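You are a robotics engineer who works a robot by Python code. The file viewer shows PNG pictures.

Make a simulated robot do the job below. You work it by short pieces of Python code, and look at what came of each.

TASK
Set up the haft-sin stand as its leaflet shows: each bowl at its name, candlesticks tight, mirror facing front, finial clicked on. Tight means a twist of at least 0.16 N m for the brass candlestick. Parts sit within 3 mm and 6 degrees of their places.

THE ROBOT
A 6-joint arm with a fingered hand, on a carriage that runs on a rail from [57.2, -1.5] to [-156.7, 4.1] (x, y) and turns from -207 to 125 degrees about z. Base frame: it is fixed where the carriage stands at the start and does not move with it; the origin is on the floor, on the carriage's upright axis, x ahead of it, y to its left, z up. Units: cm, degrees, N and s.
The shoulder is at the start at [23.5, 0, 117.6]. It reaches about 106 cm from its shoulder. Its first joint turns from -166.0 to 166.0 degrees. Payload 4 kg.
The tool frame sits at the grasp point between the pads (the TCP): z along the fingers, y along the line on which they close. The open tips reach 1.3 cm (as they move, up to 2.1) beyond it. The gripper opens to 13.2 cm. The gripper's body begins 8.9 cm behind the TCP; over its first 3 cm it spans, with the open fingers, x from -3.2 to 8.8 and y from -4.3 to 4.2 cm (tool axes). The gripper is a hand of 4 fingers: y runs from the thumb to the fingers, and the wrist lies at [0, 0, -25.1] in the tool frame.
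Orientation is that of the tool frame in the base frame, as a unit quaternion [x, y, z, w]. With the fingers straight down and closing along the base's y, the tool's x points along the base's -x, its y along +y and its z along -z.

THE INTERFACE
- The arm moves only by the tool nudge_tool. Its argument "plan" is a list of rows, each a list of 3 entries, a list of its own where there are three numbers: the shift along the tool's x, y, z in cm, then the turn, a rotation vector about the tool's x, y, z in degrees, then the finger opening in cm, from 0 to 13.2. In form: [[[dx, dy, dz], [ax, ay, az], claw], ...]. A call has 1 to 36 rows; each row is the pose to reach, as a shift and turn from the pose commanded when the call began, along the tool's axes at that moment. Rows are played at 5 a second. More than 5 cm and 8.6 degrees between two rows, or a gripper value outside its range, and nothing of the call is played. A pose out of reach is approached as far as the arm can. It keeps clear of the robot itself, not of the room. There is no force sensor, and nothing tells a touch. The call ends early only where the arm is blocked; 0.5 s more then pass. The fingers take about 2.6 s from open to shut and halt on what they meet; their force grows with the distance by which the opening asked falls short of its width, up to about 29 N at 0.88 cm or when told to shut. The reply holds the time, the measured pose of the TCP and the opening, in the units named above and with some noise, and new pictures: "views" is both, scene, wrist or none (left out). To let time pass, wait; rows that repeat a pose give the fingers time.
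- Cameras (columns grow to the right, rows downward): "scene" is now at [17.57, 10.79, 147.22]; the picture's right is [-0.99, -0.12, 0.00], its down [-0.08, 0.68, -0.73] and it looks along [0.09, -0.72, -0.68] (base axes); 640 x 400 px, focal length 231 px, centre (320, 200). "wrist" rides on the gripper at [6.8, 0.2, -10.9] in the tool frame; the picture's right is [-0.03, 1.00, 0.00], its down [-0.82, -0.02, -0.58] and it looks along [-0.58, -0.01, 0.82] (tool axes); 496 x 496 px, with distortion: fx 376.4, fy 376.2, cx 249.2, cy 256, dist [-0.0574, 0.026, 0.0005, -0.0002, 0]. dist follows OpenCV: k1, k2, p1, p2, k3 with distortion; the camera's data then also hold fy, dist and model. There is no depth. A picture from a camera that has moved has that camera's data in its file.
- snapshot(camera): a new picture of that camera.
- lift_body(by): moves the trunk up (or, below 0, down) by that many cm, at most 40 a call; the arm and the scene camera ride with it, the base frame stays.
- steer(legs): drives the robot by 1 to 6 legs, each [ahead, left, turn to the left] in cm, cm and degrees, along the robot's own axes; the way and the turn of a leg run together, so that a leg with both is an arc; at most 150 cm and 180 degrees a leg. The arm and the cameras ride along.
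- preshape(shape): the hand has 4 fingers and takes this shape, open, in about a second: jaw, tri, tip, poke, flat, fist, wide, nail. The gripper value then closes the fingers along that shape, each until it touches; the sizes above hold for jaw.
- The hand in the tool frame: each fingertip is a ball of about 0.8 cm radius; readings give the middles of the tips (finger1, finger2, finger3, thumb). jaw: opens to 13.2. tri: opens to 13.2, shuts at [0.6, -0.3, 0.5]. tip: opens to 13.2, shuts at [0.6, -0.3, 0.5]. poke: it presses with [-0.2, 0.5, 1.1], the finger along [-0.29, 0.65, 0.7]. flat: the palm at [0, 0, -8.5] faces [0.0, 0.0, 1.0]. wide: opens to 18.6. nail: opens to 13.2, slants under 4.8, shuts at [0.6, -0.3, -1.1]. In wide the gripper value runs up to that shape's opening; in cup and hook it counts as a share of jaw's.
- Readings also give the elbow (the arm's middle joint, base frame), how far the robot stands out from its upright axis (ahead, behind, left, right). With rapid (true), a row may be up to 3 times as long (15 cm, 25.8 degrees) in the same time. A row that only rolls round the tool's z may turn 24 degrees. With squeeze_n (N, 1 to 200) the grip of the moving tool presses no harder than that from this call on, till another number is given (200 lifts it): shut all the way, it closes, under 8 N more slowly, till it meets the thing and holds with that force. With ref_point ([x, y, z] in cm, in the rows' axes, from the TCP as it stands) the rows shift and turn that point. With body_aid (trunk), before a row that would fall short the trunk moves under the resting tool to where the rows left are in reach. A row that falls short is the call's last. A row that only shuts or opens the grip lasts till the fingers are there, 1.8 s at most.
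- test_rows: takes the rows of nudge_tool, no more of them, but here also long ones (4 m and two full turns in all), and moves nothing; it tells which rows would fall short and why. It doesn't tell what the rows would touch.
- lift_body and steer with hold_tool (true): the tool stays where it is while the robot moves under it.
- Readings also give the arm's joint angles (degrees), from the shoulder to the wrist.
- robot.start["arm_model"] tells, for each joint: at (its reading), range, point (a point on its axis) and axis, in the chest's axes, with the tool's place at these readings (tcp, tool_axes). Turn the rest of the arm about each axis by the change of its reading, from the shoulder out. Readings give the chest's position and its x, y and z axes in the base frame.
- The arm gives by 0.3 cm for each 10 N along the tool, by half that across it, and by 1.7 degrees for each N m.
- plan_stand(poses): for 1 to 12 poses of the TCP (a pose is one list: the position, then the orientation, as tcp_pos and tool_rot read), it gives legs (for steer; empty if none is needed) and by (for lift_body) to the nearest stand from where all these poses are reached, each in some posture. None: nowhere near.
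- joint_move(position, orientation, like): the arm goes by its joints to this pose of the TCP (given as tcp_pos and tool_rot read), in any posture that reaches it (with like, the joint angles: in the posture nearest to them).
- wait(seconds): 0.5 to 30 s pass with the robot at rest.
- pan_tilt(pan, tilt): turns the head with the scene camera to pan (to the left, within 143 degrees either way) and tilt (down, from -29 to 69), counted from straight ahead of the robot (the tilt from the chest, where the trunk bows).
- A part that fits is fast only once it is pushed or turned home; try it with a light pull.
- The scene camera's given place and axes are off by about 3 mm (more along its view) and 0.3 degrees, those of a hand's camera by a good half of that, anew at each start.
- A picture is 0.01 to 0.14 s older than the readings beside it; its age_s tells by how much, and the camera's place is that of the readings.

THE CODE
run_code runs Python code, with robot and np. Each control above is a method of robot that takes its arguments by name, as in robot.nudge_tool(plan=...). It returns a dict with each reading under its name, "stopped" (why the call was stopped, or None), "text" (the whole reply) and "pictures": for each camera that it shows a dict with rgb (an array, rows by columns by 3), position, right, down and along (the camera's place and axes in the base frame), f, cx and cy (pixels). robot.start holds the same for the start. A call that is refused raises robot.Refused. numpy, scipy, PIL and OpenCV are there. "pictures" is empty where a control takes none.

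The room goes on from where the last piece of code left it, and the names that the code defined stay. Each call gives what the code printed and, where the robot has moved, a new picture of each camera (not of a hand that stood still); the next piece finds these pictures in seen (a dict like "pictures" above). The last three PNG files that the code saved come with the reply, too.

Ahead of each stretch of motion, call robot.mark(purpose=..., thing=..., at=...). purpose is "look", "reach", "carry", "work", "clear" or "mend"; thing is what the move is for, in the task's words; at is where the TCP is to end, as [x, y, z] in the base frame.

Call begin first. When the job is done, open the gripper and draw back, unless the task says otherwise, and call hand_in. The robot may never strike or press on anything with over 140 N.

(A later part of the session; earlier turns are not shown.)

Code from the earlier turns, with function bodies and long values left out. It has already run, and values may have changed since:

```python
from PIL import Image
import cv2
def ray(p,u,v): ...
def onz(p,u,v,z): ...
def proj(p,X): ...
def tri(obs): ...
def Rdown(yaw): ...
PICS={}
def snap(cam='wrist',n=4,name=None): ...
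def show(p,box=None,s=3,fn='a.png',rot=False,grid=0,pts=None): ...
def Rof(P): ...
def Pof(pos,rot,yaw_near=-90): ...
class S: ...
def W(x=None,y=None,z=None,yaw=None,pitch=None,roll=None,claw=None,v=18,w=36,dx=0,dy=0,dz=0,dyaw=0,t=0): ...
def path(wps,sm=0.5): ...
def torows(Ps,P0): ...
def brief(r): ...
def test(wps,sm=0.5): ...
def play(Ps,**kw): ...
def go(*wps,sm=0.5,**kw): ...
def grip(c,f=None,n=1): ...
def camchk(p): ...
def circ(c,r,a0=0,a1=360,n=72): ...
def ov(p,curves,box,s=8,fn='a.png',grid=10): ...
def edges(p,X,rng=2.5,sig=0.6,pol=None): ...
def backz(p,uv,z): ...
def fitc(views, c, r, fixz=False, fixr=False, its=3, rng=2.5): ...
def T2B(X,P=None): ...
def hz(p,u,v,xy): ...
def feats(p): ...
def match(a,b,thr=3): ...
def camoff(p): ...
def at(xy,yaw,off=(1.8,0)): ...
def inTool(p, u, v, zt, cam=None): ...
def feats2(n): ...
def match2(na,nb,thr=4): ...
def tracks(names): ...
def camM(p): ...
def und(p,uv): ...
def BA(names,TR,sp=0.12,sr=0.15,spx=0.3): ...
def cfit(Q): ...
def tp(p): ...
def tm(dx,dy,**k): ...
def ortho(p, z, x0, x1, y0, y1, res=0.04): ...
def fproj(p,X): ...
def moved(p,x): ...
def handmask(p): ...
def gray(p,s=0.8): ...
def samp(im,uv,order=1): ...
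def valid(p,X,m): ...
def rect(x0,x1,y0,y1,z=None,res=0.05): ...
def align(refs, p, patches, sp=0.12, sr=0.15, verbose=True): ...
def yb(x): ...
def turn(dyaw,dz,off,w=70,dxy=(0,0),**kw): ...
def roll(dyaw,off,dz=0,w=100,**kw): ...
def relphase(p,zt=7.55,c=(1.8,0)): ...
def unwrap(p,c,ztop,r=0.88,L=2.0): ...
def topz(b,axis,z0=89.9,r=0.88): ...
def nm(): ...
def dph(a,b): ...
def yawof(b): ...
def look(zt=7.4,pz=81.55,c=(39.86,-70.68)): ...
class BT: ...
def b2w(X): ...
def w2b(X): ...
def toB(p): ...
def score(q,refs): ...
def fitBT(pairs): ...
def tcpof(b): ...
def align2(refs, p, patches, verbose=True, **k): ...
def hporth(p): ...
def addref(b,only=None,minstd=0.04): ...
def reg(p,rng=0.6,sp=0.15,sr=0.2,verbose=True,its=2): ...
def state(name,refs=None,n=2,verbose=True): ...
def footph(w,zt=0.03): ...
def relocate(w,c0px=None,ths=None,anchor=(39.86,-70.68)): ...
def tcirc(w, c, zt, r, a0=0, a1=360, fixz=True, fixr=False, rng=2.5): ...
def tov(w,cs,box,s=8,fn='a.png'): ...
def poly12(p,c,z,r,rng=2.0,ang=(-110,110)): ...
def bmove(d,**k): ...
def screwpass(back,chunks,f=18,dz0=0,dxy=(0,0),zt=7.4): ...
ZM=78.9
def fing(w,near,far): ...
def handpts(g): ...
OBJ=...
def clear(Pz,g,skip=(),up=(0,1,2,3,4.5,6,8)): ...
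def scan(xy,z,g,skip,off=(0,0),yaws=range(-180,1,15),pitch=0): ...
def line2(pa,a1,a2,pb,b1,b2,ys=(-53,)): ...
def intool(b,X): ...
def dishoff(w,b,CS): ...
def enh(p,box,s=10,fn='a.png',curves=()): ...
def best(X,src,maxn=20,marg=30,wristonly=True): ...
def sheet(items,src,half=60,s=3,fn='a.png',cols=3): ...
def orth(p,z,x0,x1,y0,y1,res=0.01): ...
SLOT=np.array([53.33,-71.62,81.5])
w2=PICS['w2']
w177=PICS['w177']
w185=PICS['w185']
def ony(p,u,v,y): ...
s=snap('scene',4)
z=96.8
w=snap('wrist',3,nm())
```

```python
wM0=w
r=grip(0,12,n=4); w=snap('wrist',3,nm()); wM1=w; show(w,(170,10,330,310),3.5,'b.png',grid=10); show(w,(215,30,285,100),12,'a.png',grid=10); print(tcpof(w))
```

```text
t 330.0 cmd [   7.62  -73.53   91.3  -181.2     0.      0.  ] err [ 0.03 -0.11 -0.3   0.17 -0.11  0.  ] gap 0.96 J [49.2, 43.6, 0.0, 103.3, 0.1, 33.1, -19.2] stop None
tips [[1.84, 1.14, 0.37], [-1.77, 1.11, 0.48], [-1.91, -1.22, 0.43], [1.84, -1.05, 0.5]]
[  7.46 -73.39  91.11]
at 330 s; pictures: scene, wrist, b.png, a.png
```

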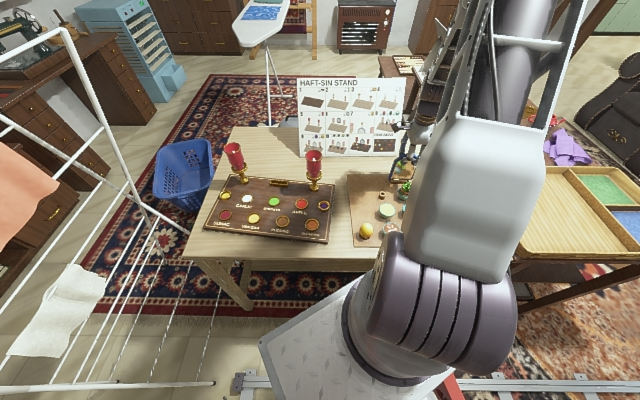

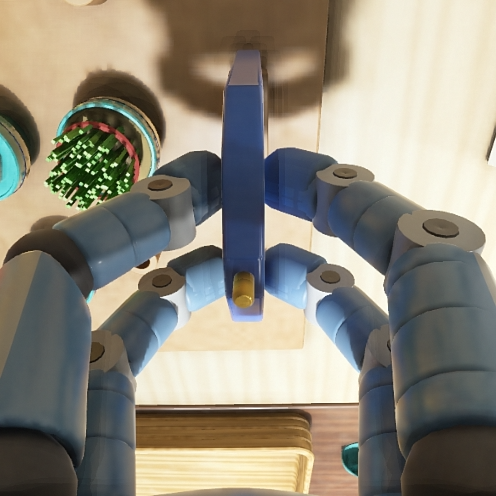

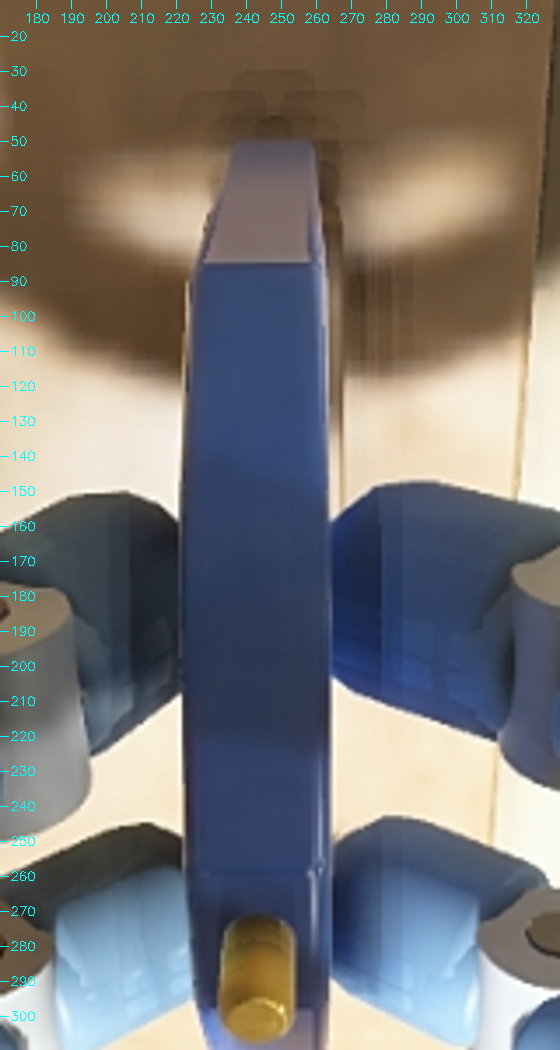

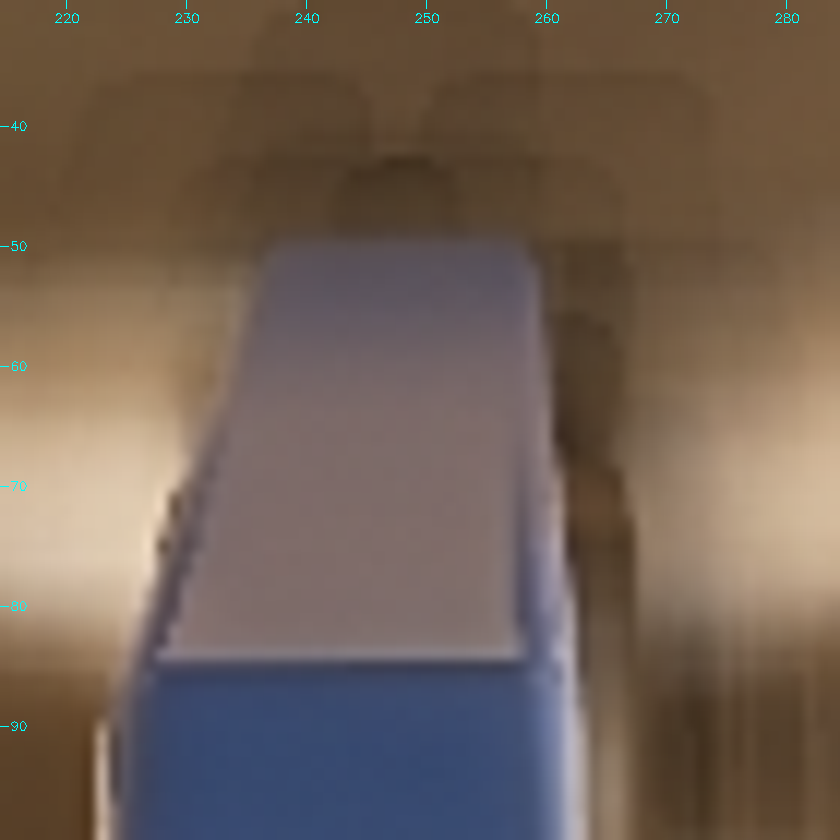

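```python
c=b2w(SLOT); print(c)
robot.mark(purpose='carry',thing='mirror',at=[c[0],c[1],92.2])
for i in range(7): OBJ.pop('mirror%d'%i)
OBJ['mholdA']=(np.array([5,-73.5,ZM]),[(0,1.3),(1.5,1.3)]); OBJ['mholdB']=(np.array([10,-73.5,ZM]),[(0,1.3),(1.5,1.3)])
r=go(W(dz=3,v=6),W(x=12,y=-74.5,z=97.5,v=14),W(x=30,y=-76.3,z=99.8,yaw=-184,v=18),W(x=47,y=-76.3,z=99.5,yaw=-187,v=18),W(x=c[0]-0.3,y=c[1]-0.5,z=96.8,yaw=-188.2,v=11),W(x=c[0]+0.05,y=c[1],z=94.6,v=5),sm=0.7)
w,b,tcp=state(nm(),n=4); show(w,None,2,'a.png',grid=50); print(r['fingertips'],intool(b,SLOT)); show(w,(215,30,285,130),9,'b.png',grid=10)
s=snap('scene',4); show(s,(250,130,310,195),12,'c.png',grid=10)
```

```text
[ 53.73 -71.61  81.5 ]
t 335.3 cmd [  53.78  -71.61   94.6  -188.2     0.      0.  ] err [-0.22  0.12  0.1  -0.06 -0.11  0.01] gap 0.96 J [1.3, 41.1, 0.0, 100.7, 0.2, 38.2, 35.8] stop None
reg [ 0.   -0.01 -0.07 -0.02  0.01  0.08] n 12 inl 12 sd [0.08 0.08 0.04 0.17 0.17 0.14]
w191 tcp(board) [ 53.19 -71.48  94.68] world minus cmd [-0.18  0.15  0.08]
[[1.84, 1.14, 0.37], [-1.77, 1.11, 0.48], [-1.91, -1.22, 0.43], [1.84, -1.05, 0.5]] [ 0.13  0.14 13.18]
at 335 s; pictures: scene, wrist, a.png, b.png, c.png
```

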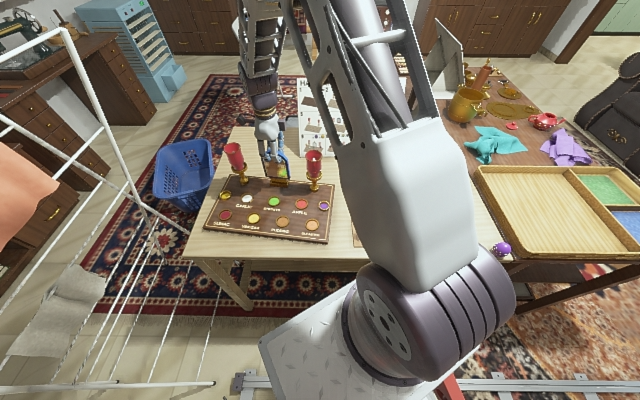

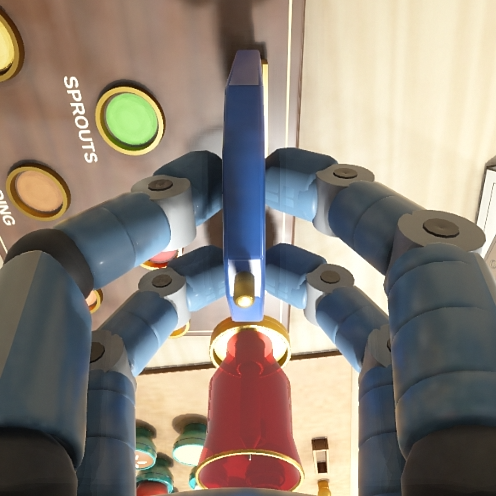

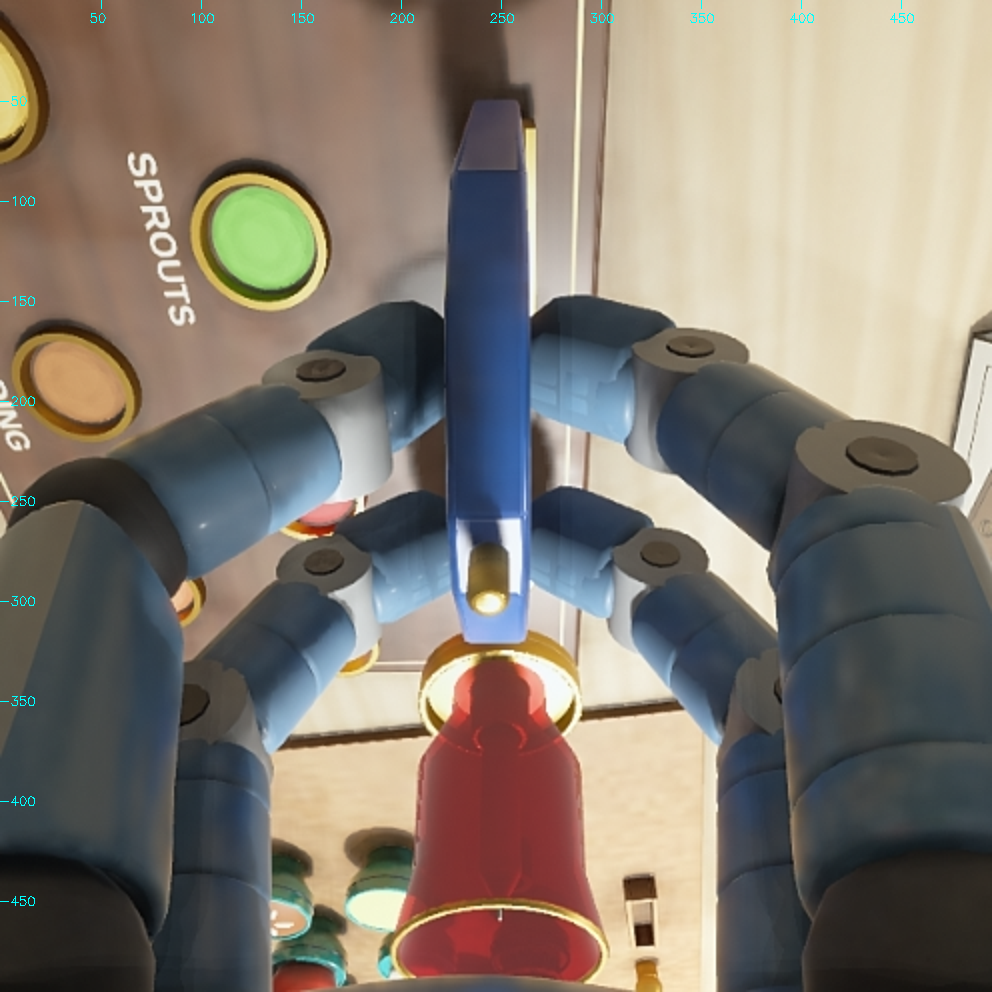

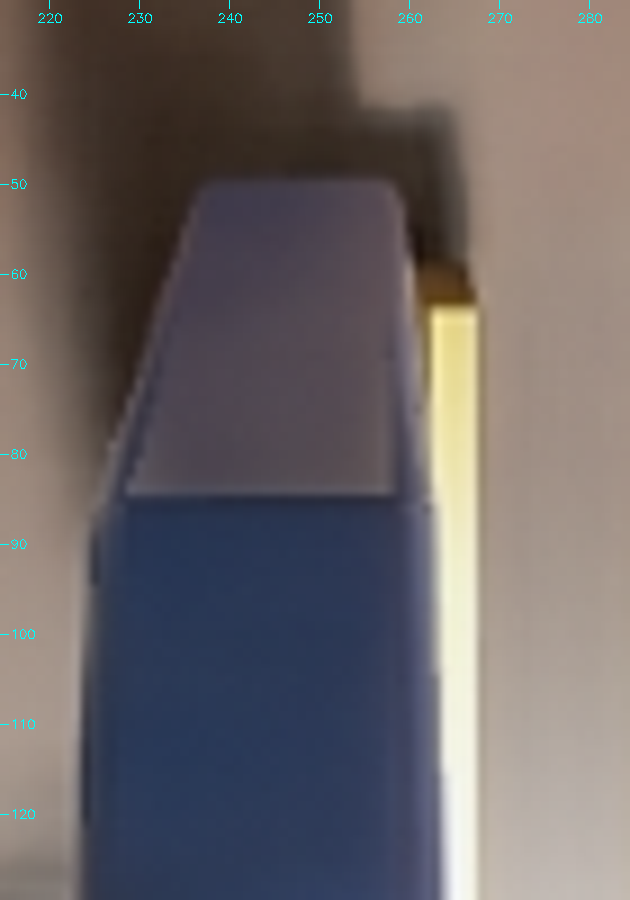

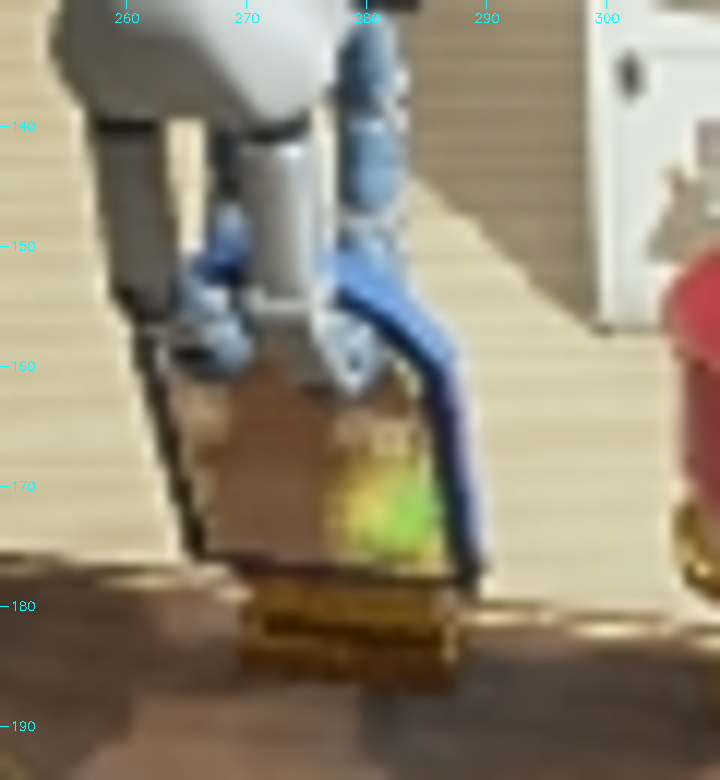

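```python
def vedge(p,v,u0,u1):
    g=p['rgb'].astype(float).sum(2)[int(v)-1:int(v)+2].mean(0); d=np.abs(np.diff(g))[u0:u1]; i=d.argmax(); a=np.arange(max(i-1,0),min(i+2,len(d))); return u0+0.5+(a*d[a]).sum()/d[a].sum()
zt=13.18
for v in (68,90,120,150): u=vedge(w,v,266,272); print('slot outer',round(u,2),inTool(w,u,v,zt))
print('corner',inTool(w,267.5,63.5,zt),'inner',inTool(w,262.2,66,zt))
for v in (76,100,130): u=vedge(wM0,v,266,272); print('holder outer',round(u,2),inTool(w,u,v,10.7))
print('holder other side',inTool(w,228.5,75,10.7),'corner',inTool(w,267.2,73.5,10.7))
print('mirror bot',inTool(w,236,49.5,10.5),inTool(w,259.3,49.5,10.5))
print('sh',inTool(w,225.5,84.7,1.2),inTool(w,262,84.7,1.2))
print('top',inTool(w,223.5,259,-2.2),inTool(w,264,259,-2.2),'knee lo',inTool(w,230.5,320,-0.5),inTool(w,263.5,320,-0.5),'pin',inTool(w,244,300,-3.3))
show(wM0,(215,30,285,130),9,'b.png',grid=10)
show(w,(300,425,345,496),12,'a.png',grid=10)
```

```text
slot outer 267.63 [ 3.26  1.23 13.18]
slot outer 267.49 [ 2.03  1.22 13.18]
slot outer 267.47 [ 0.25  1.22 13.18]
slot outer 267.35 [-1.69  1.21 13.18]
corner [ 3.5   1.23 13.18] inner [ 3.37  0.92 13.18]
holder outer 268.09 [ 3.23  1.16 10.7 ]
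holder outer 267.5 [ 2.01  1.12 10.7 ]
holder outer 268.09 [ 0.36  1.16 10.7 ]
holder other side [ 3.34 -0.94 10.7 ] corner [ 3.36  1.11 10.7 ]
mirror bot [ 4.56 -0.48 10.5 ] [ 4.53  0.7  10.5 ]
sh [ 4.61 -0.52  1.2 ] [4.58 0.57 1.2 ]
top [ 0.62 -0.64 -2.2 ] [ 0.59  0.5  -2.2 ] knee lo [-3.49 -0.74 -0.5 ] [-3.53  0.53 -0.5 ] pin [ 0.04 -0.07 -3.3 ]
at 335 s; pictures: b.png, a.png
```

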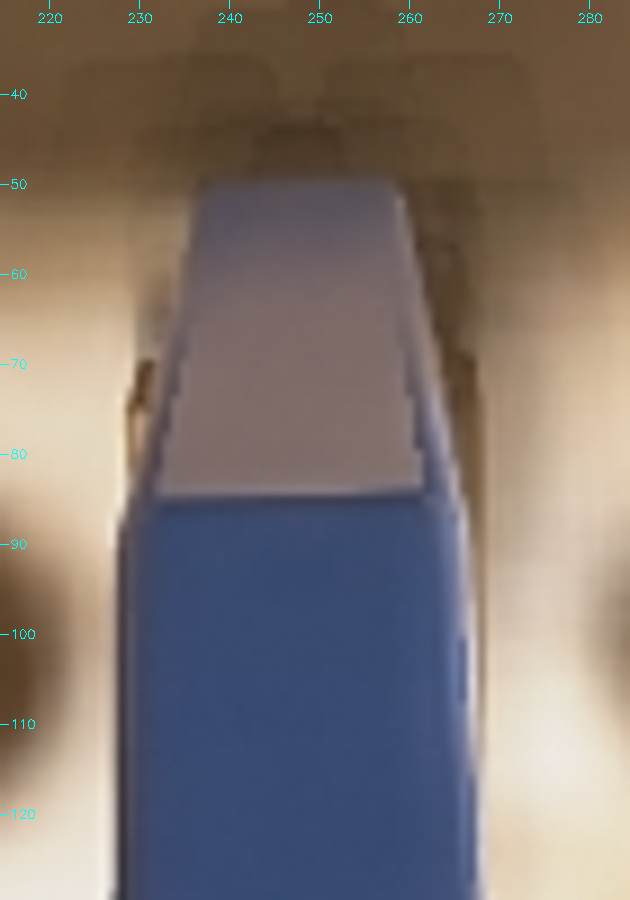

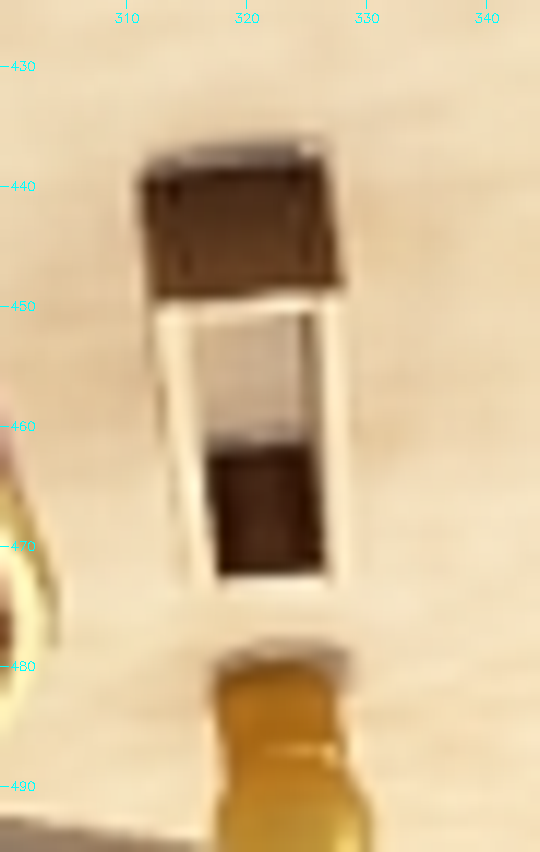

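```python
def slotrep(w,zt):
    P_=[inTool(w,vedge(w,v,264,274),v,zt) for v in (78,100,120,145)]; print(np.round(P_,2).tolist())
r=go(tm(0.07,0.03,z=93.9,dyaw=0.3,v=2),sm=0.4)
w,b,tcp=state(nm(),n=3); zt=tcp[2]-81.5; print(intool(b,SLOT)); slotrep(w,zt); show(w,(215,30,285,130),9,'b.png',grid=10)
```

```text
t 336.4 cmd [  53.84  -71.65   93.9  -187.9     0.      0.  ] err [ 0.03  0.03 -0.09 -0.36 -0.11  0.01] gap 0.96 J [1.2, 42.0, 0.0, 100.5, 0.2, 37.5, 36.0] stop None
reg [ 0.05 -0.07  0.04 -0.05  0.04  0.04] n 14 inl 14 sd [0.05 0.08 0.04 0.17 0.07 0.14]
w192 tcp(board) [ 53.38 -71.52  93.96] world minus cmd [-0.05  0.14  0.06]
[-0.04  0.11 12.46]
[[2.83, 1.21, 12.46], [1.62, 1.2, 12.46], [0.44, 1.2, 12.46], [-1.11, 1.01, 12.46]]
at 336 s; pictures: scene, wrist, b.png
```

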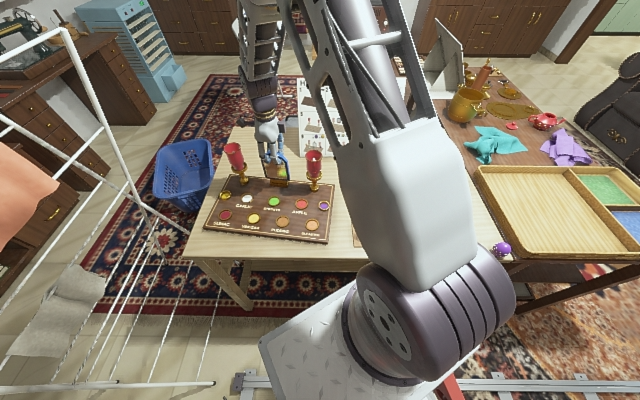

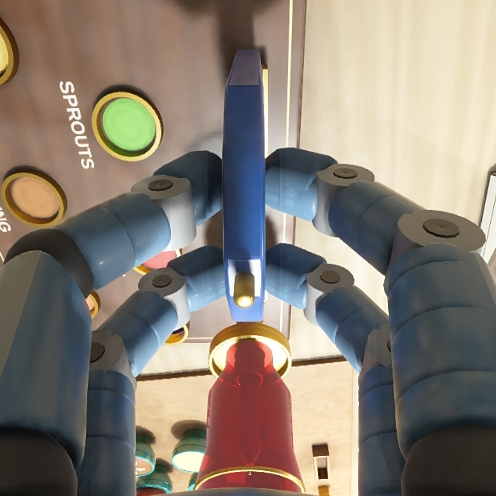

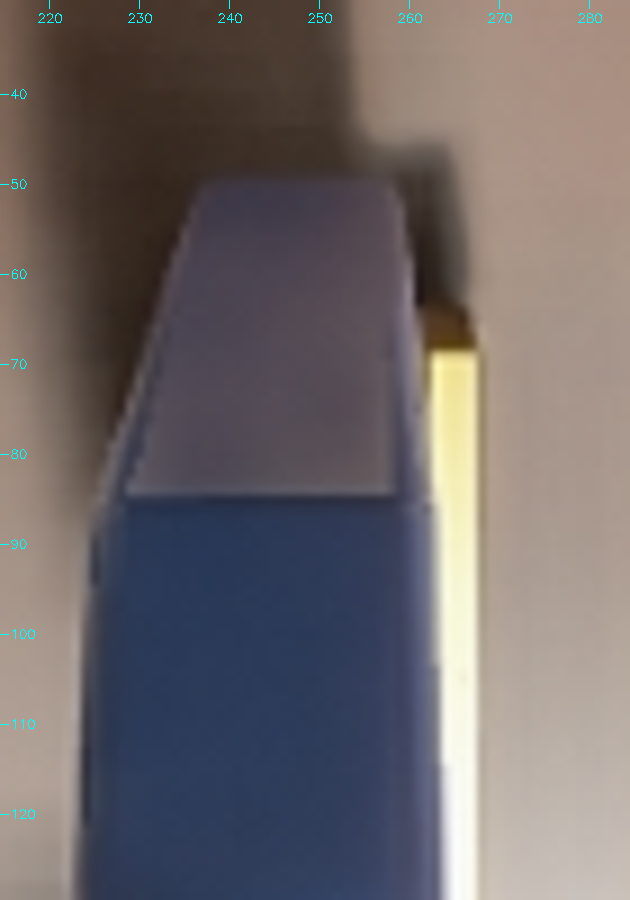

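```python
print(inTool(w,267.5,68.4,12.46))
r=go(tm(0.0,0.03,dz=-0.15,v=1.5),W(z=93.2,v=1.8),sm=0.3)
e=np.array(r['tcp_pos'])-S.P[:3]
if e[2]<0.2: r=go(W(z=92.1,v=1.8),sm=0.3)
w,b,tcp=state(nm(),n=3); zt=tcp[2]-81.5; print(intool(b,SLOT),r['fingertips']); show(w,(215,30,285,130),9,'b.png',grid=10)
s=snap('scene',4); show(s,(250,130,310,195),12,'c.png',grid=10)
```

```text
[ 3.34  1.2  12.46]
t 337.3 cmd [  53.84  -71.68   93.2  -187.9     0.      0.  ] err [-0.13  0.13 -0.01 -0.36 -0.11  0.01] gap 0.96 J [1.2, 42.7, 0.0, 100.6, 0.2, 36.8, 35.9] stop None
t 338.7 cmd [  53.84  -71.68   92.1  -187.9     0.      0.  ] err [-0.09  0.05 -0.13 -0.36 -0.11  0.01] gap 0.96 J [1.2, 43.8, 0.0, 100.5, 0.3, 35.6, 35.9] stop None
reg [-0.03 -0.07 -0.01 -0.07  0.14 -0.06] n 16 inl 16 sd [0.03 0.07 0.04 0.17 0.07 0.05]
w193 tcp(board) [ 53.37 -71.54  92.12] world minus cmd [-0.07  0.14  0.02]
[-0.03  0.09 10.62] [[1.84, 1.14, 0.37], [-1.77, 1.11, 0.48], [-1.91, -1.22, 0.43], [1.84, -1.05, 0.5]]
at 339 s; pictures: scene, wrist, b.png, c.png
```

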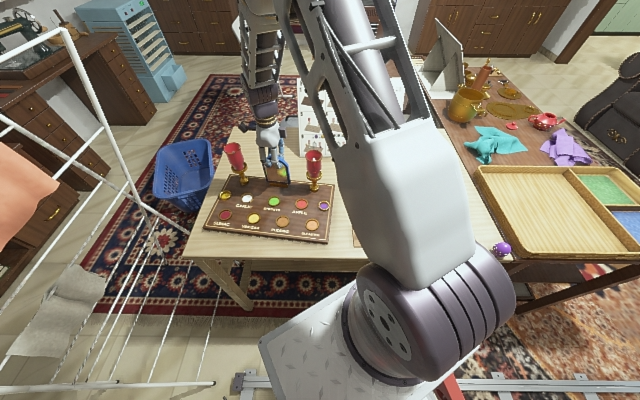

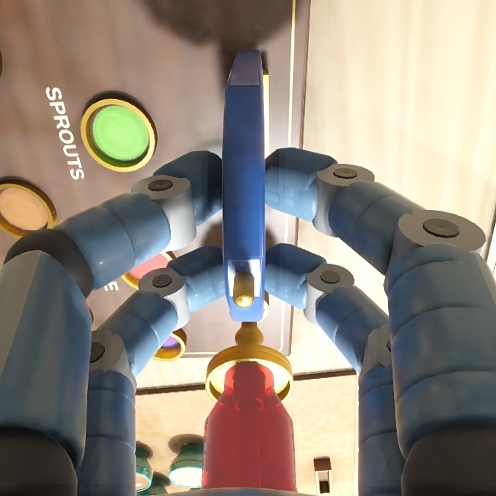

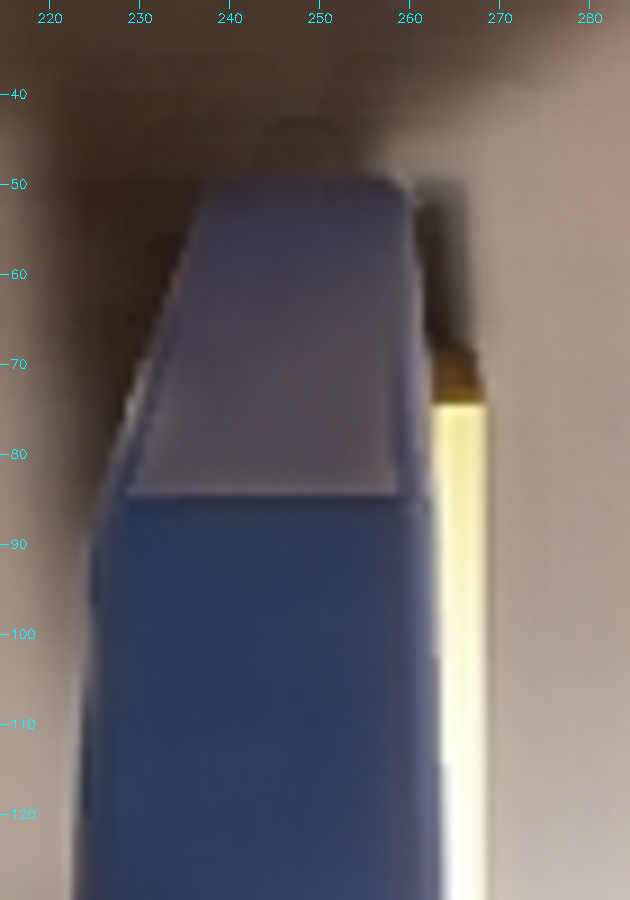

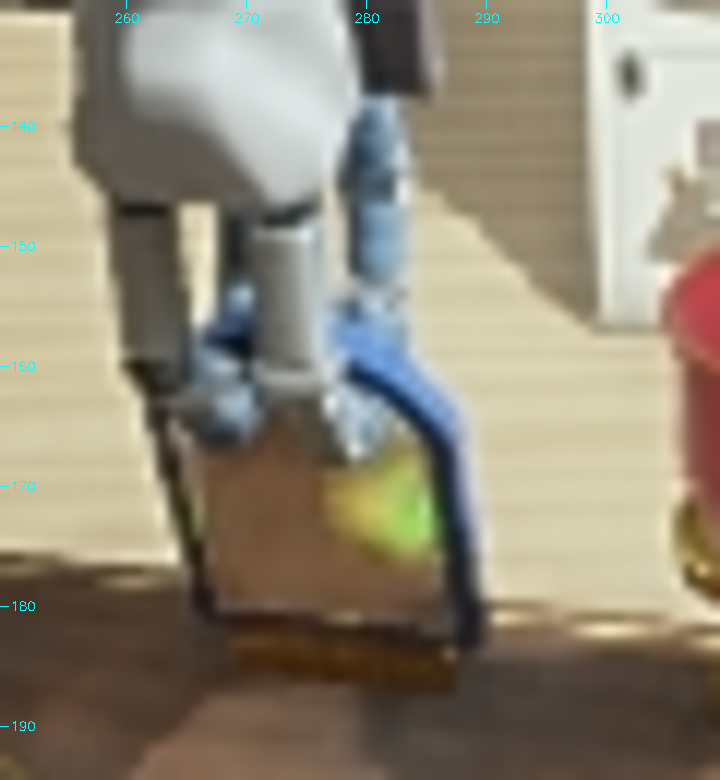

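```python
r=go(W(z=91.75,v=1.5),sm=0.2)
w,b,tcp=state(nm(),n=3); print(intool(b,SLOT),r['fingertips']); show(w,(215,30,285,130),9,'b.png',grid=10); wM2=w; bM2=b
print('pin',inTool(w,244,300,-3.3)); show(w,(215,250,285,330),9,'a.png',grid=10)
```

```text
t 339.4 cmd [  53.84  -71.68   91.75 -187.9     0.      0.  ] err [-0.04 -0.06  0.28 -0.36 -0.24 -0.1 ] gap 0.97 J [1.2, 44.0, 0.0, 100.3, 0.3, 35.7, 35.9] stop None
reg [-0.14 -0.13 -0.03 -0.1   0.11 -0.08] n 16 inl 16 sd [0.03 0.07 0.04 0.17 0.07 0.05]
w194 tcp(board) [ 53.37 -71.65  92.1 ] world minus cmd [-0.08  0.04  0.35]
[-0.04 -0.04 10.6 ] [[1.84, 1.14, 0.37], [-1.77, 1.11, 0.48], [-1.91, -1.22, 0.43], [1.75, -1.1, 0.45]]
pin [ 0.04 -0.07 -3.3 ]
at 339 s; pictures: scene, wrist, b.png, a.png
```

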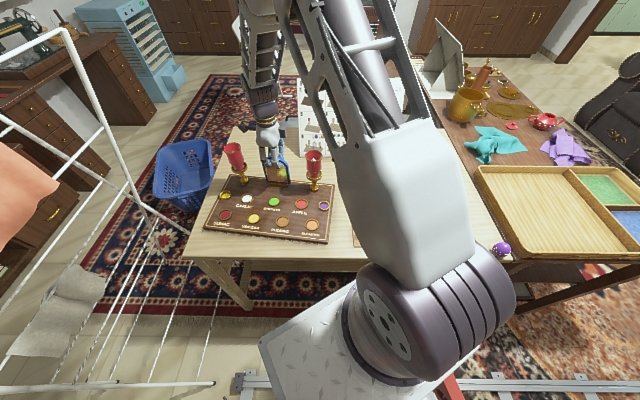

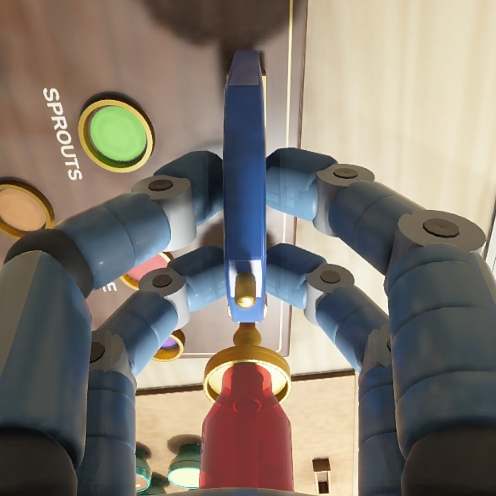

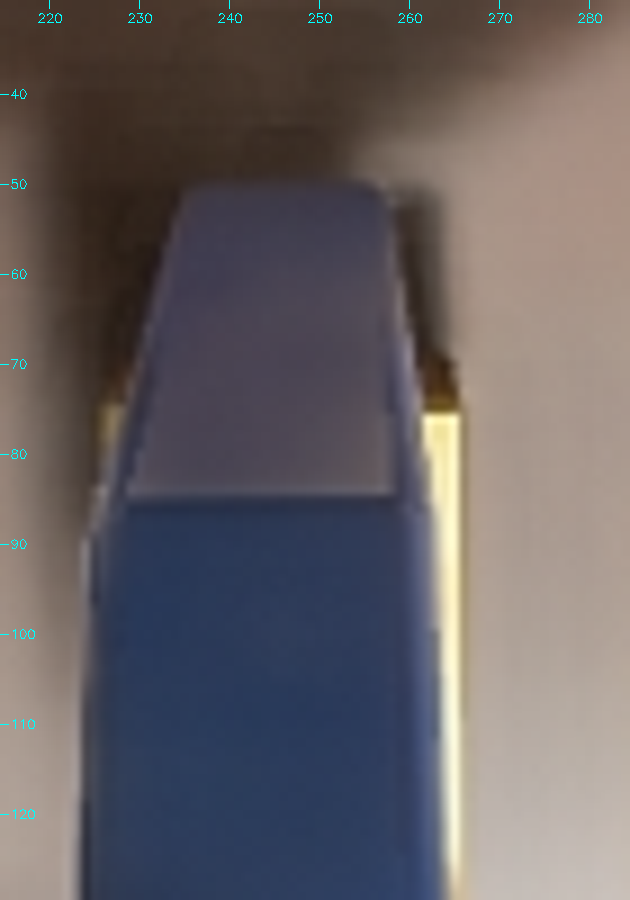

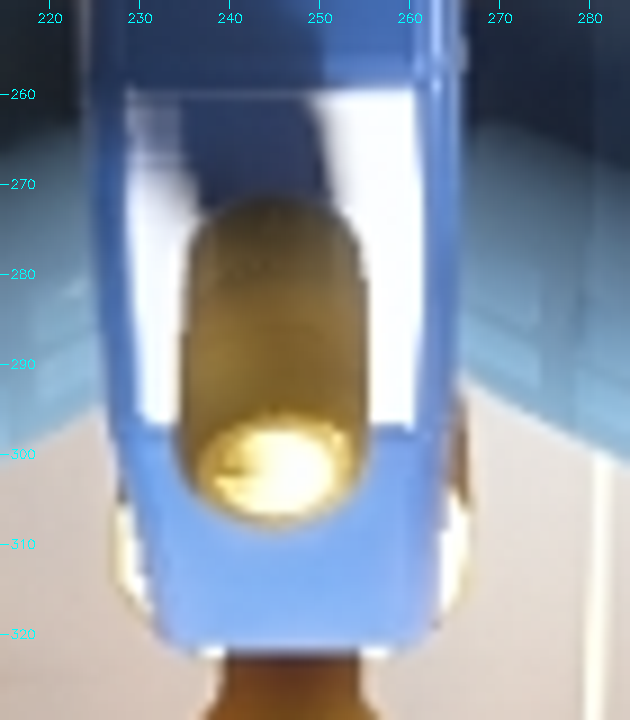

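```python
bf=best([-2.1,-73.4,80.5],PICS,40,15); print(bf)
sheet([t for t in bf if t[1] in ('w171','w172','w163','w177','w178','w162')],PICS,half=36,s=5,fn='c.png')
show(PICS['w2'],(0,20,40,80),14,'a.png',grid=10)
show(PICS['w2'],(255,300,295,345),16,'b.png',rot=True)
```

```text
[(18.5, 'w172', [425, 175], [7, 8, 15]), (18.5, 'w173', [425, 175], [7, 8, 15]), (21.8, 'w171', [394, 142], [7, 7, 19]), (27.0, 'w190', [254, 270], [16, 0, 21]), (27.1, 'w189', [254, 271], [17, 0, 21]), (28.7, 'w163', [368, 393], [23, 8, 16]), (28.7, 'w164', [368, 393], [23, 8, 16]), (28.7, 'w165', [368, 393], [23, 8, 16]), (31.7, 'w188', [251, 229], [16, 0, 27]), (32.0, 'w162', [347, 329], [23, 7, 22]), (35.2, 'w155', [447, 425], [-15, 28, 16]), (36.9, 'w179', [343, 452], [32, 7, 16]), (37.1, 'w178', [343, 450], [32, 7, 16]), (39.7, 'w177', [336, 404], [33, 8, 21]), (50.4, 'w20', [410, 472], [46, 1, 20]), (53.3, 'w170', [292, 459], [48, 4, 23]), (53.5, 'w169', [292, 456], [48, 4, 24]), (53.9, 'w168', [292, 445], [48, 4, 25]), (54.7, 'w167', [292, 432], [48, 4, 27]), (55.1, 'w166', [288, 424], [47, 4, 28]), (55.6, 'w187', [290, 448], [49, 4, 25]), (56.6, 'w186', [289, 433], [49, 4, 28]), (60.1, 'w185', [286, 392], [49, 4, 34]), (83.5, 'w180', [262, 476], [76, 0, 34])]
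at 339 s; pictures: c.png, a.png, b.png
```

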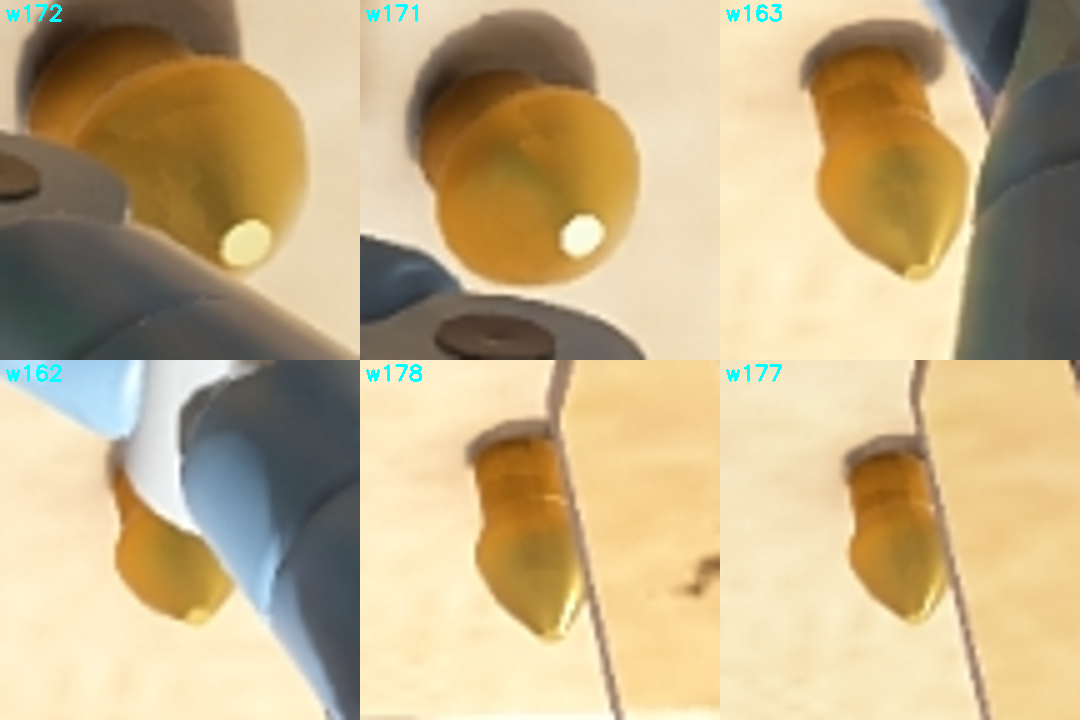

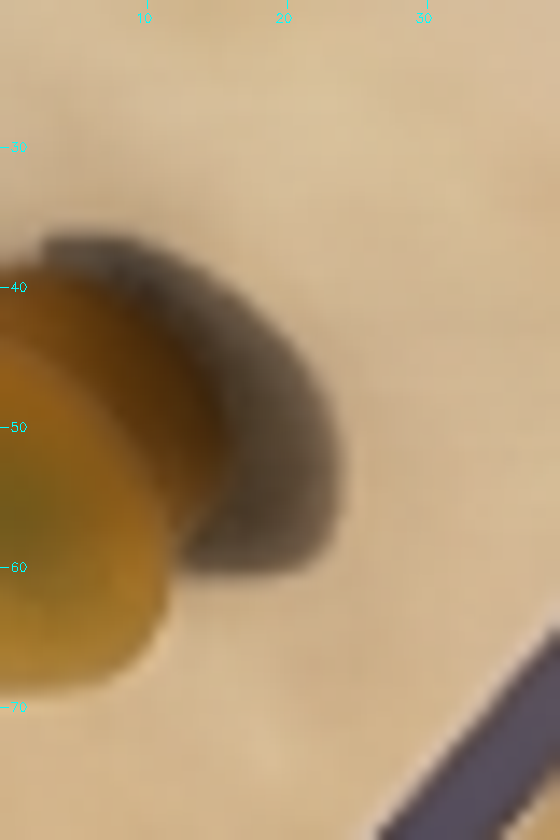

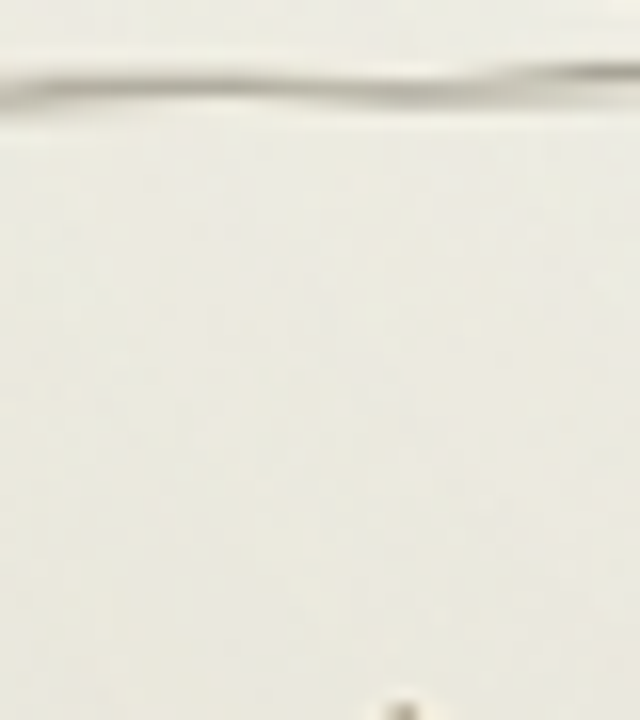

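```python
tipX=tri([(PICS['w171'],402.3,152.7),(PICS['w172'],438,187.5),(PICS['w163'],371.2,411),(PICS['w178'],345.2,469),(w177,339,420)]); print(tipX)
F0=tipX[0]
def rect(p,c,zs,rs):
    # rectify on the vertical plane through the axis, facing the camera
    d=np.array(p['position'])-c; d[2]=0; d/=np.linalg.norm(d); t=np.array([-d[1],d[0],0])
    Z,Rr=np.meshgrid(zs,rs,indexing='ij'); Q=np.array([c[0],c[1],0])+Rr.ravel()[:,None]*t+Z.ravel()[:,None]*[0,0,1]
    uv=fproj(p,Q).reshape(*Z.shape,2).astype(np.float32); o=cv2.remap(p['rgb'],uv[...,0],uv[...,1],cv2.INTER_CUBIC)
    return o
zs=np.arange(ZM+4,ZM-1,-0.00625); rs=np.arange(-1.5,1.5,0.00625); T_=[]
for k in ('w163','w178'):
    o=rect(PICS[k],F0,zs,rs).copy()
    for z in np.arange(0,4,0.5): Y=int((4-z)/0.00625); cv2.line(o,(0,Y),(480,Y),(0,255,255),1); cv2.putText(o,'%.1f'%z,(2,Y-3),0,0.5,(255,0,0),1)
    for r_ in (-1,-0.5,0,0.5,1): X=int((r_+1.5)/0.00625); cv2.line(o,(X,0),(X,800),(0,255,255),1)
    T_.append(o)
Image.fromarray(np.hstack(T_)).save('a.png')
show(PICS['w2'],(222,305,290,360),12,'b.png',rot=True); show(PICS['w2'],(220,318,250,345),22,'c.png',rot=True)
```

```text
(array([ -2.02, -73.27,  82.1 ]), [array([ 0. , -1.3]), array([-0.1,  1.5]), array([0.8, 2. ]), array([ 0.4, -0.3]), array([-0.8, -1.2])])
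at 339 s; pictures: a.png, b.png, c.png
```

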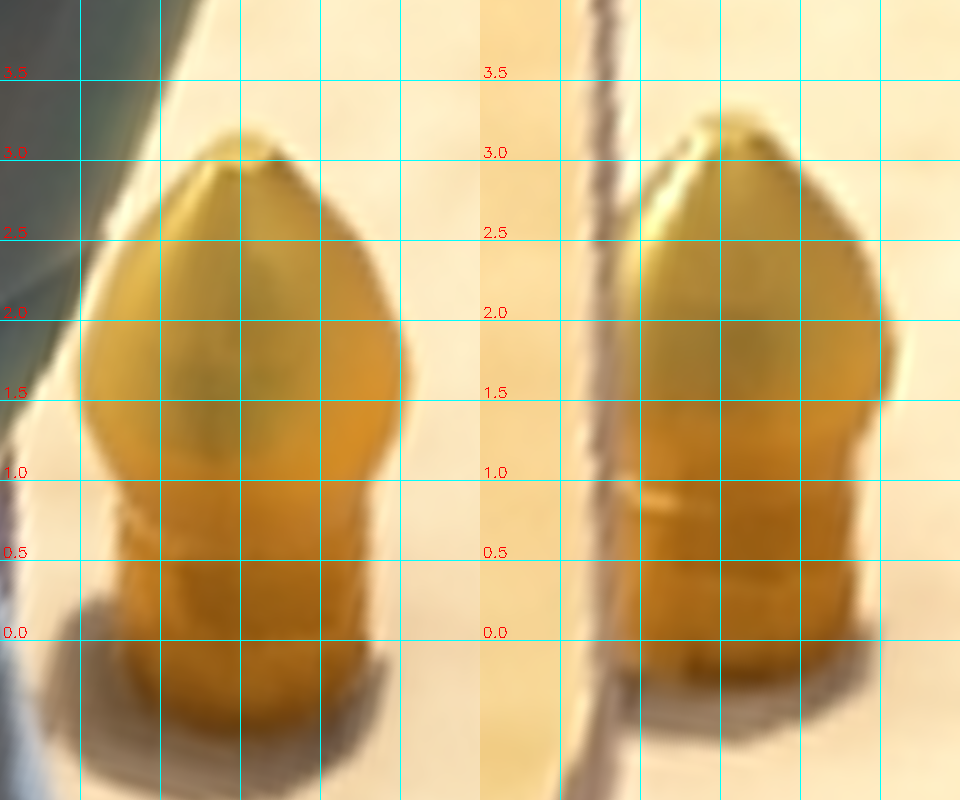

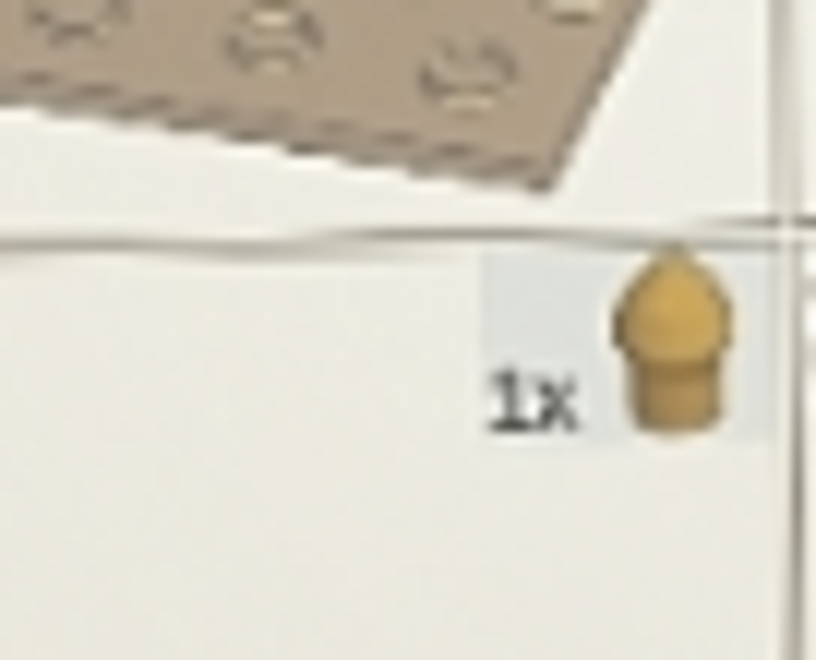

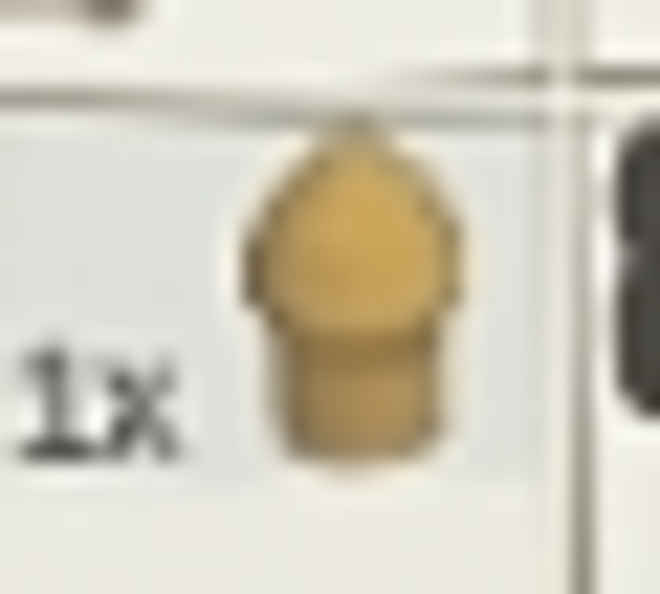

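```python
robot.mark(purpose='clear',thing='mirror',at=[53.8,-71.7,99])
r=go(W(z=92.1,claw=3.4,t=0.7),sm=0.1)
x,y=at(F0,-184,(1.78,0.05))
robot.mark(purpose='reach',thing='finial',at=[x,y,80.45])
r=go(W(z=98,v=10),W(x=50,y=-71.5,z=100,v=14),W(x=32,y=-72,z=100,claw=3.6,v=21),W(x=x+3,y=y,z=91,yaw=-184,v=21),W(x=x+0.1,y=y,z=86.5,v=12),W(z=84.5,v=6),sm=0.6)
w=snap('wrist',3,nm()); show(w,None,2,'a.png',grid=50); print(tcpof(w)); show(w,(205,95,295,200),8,'b.png',grid=10)
s=snap('scene',4); show(s,(215,135,345,200),8,'c.png',grid=10)
```

```text
t 341.1 cmd [  53.84  -71.68   92.1  -187.9     0.      0.  ] err [-0.03 -0.12 -0.1  -0.36 -0.11  0.01] gap 3.63 J [1.3, 43.9, 0.0, 100.3, 0.3, 35.7, 35.8] stop None
t 346.7 cmd [  -3.69  -73.1    84.5  -184.      0.      0.  ] err [-0.15  0.11 -0.13 -0.01  0.12  0.11] gap 3.58 J [59.6, 54.3, 0.0, 92.9, -0.2, 32.8, -26.2] stop None
[ -3.9  -72.92  84.41]
at 347 s; pictures: scene, wrist, a.png, b.png, c.png
```

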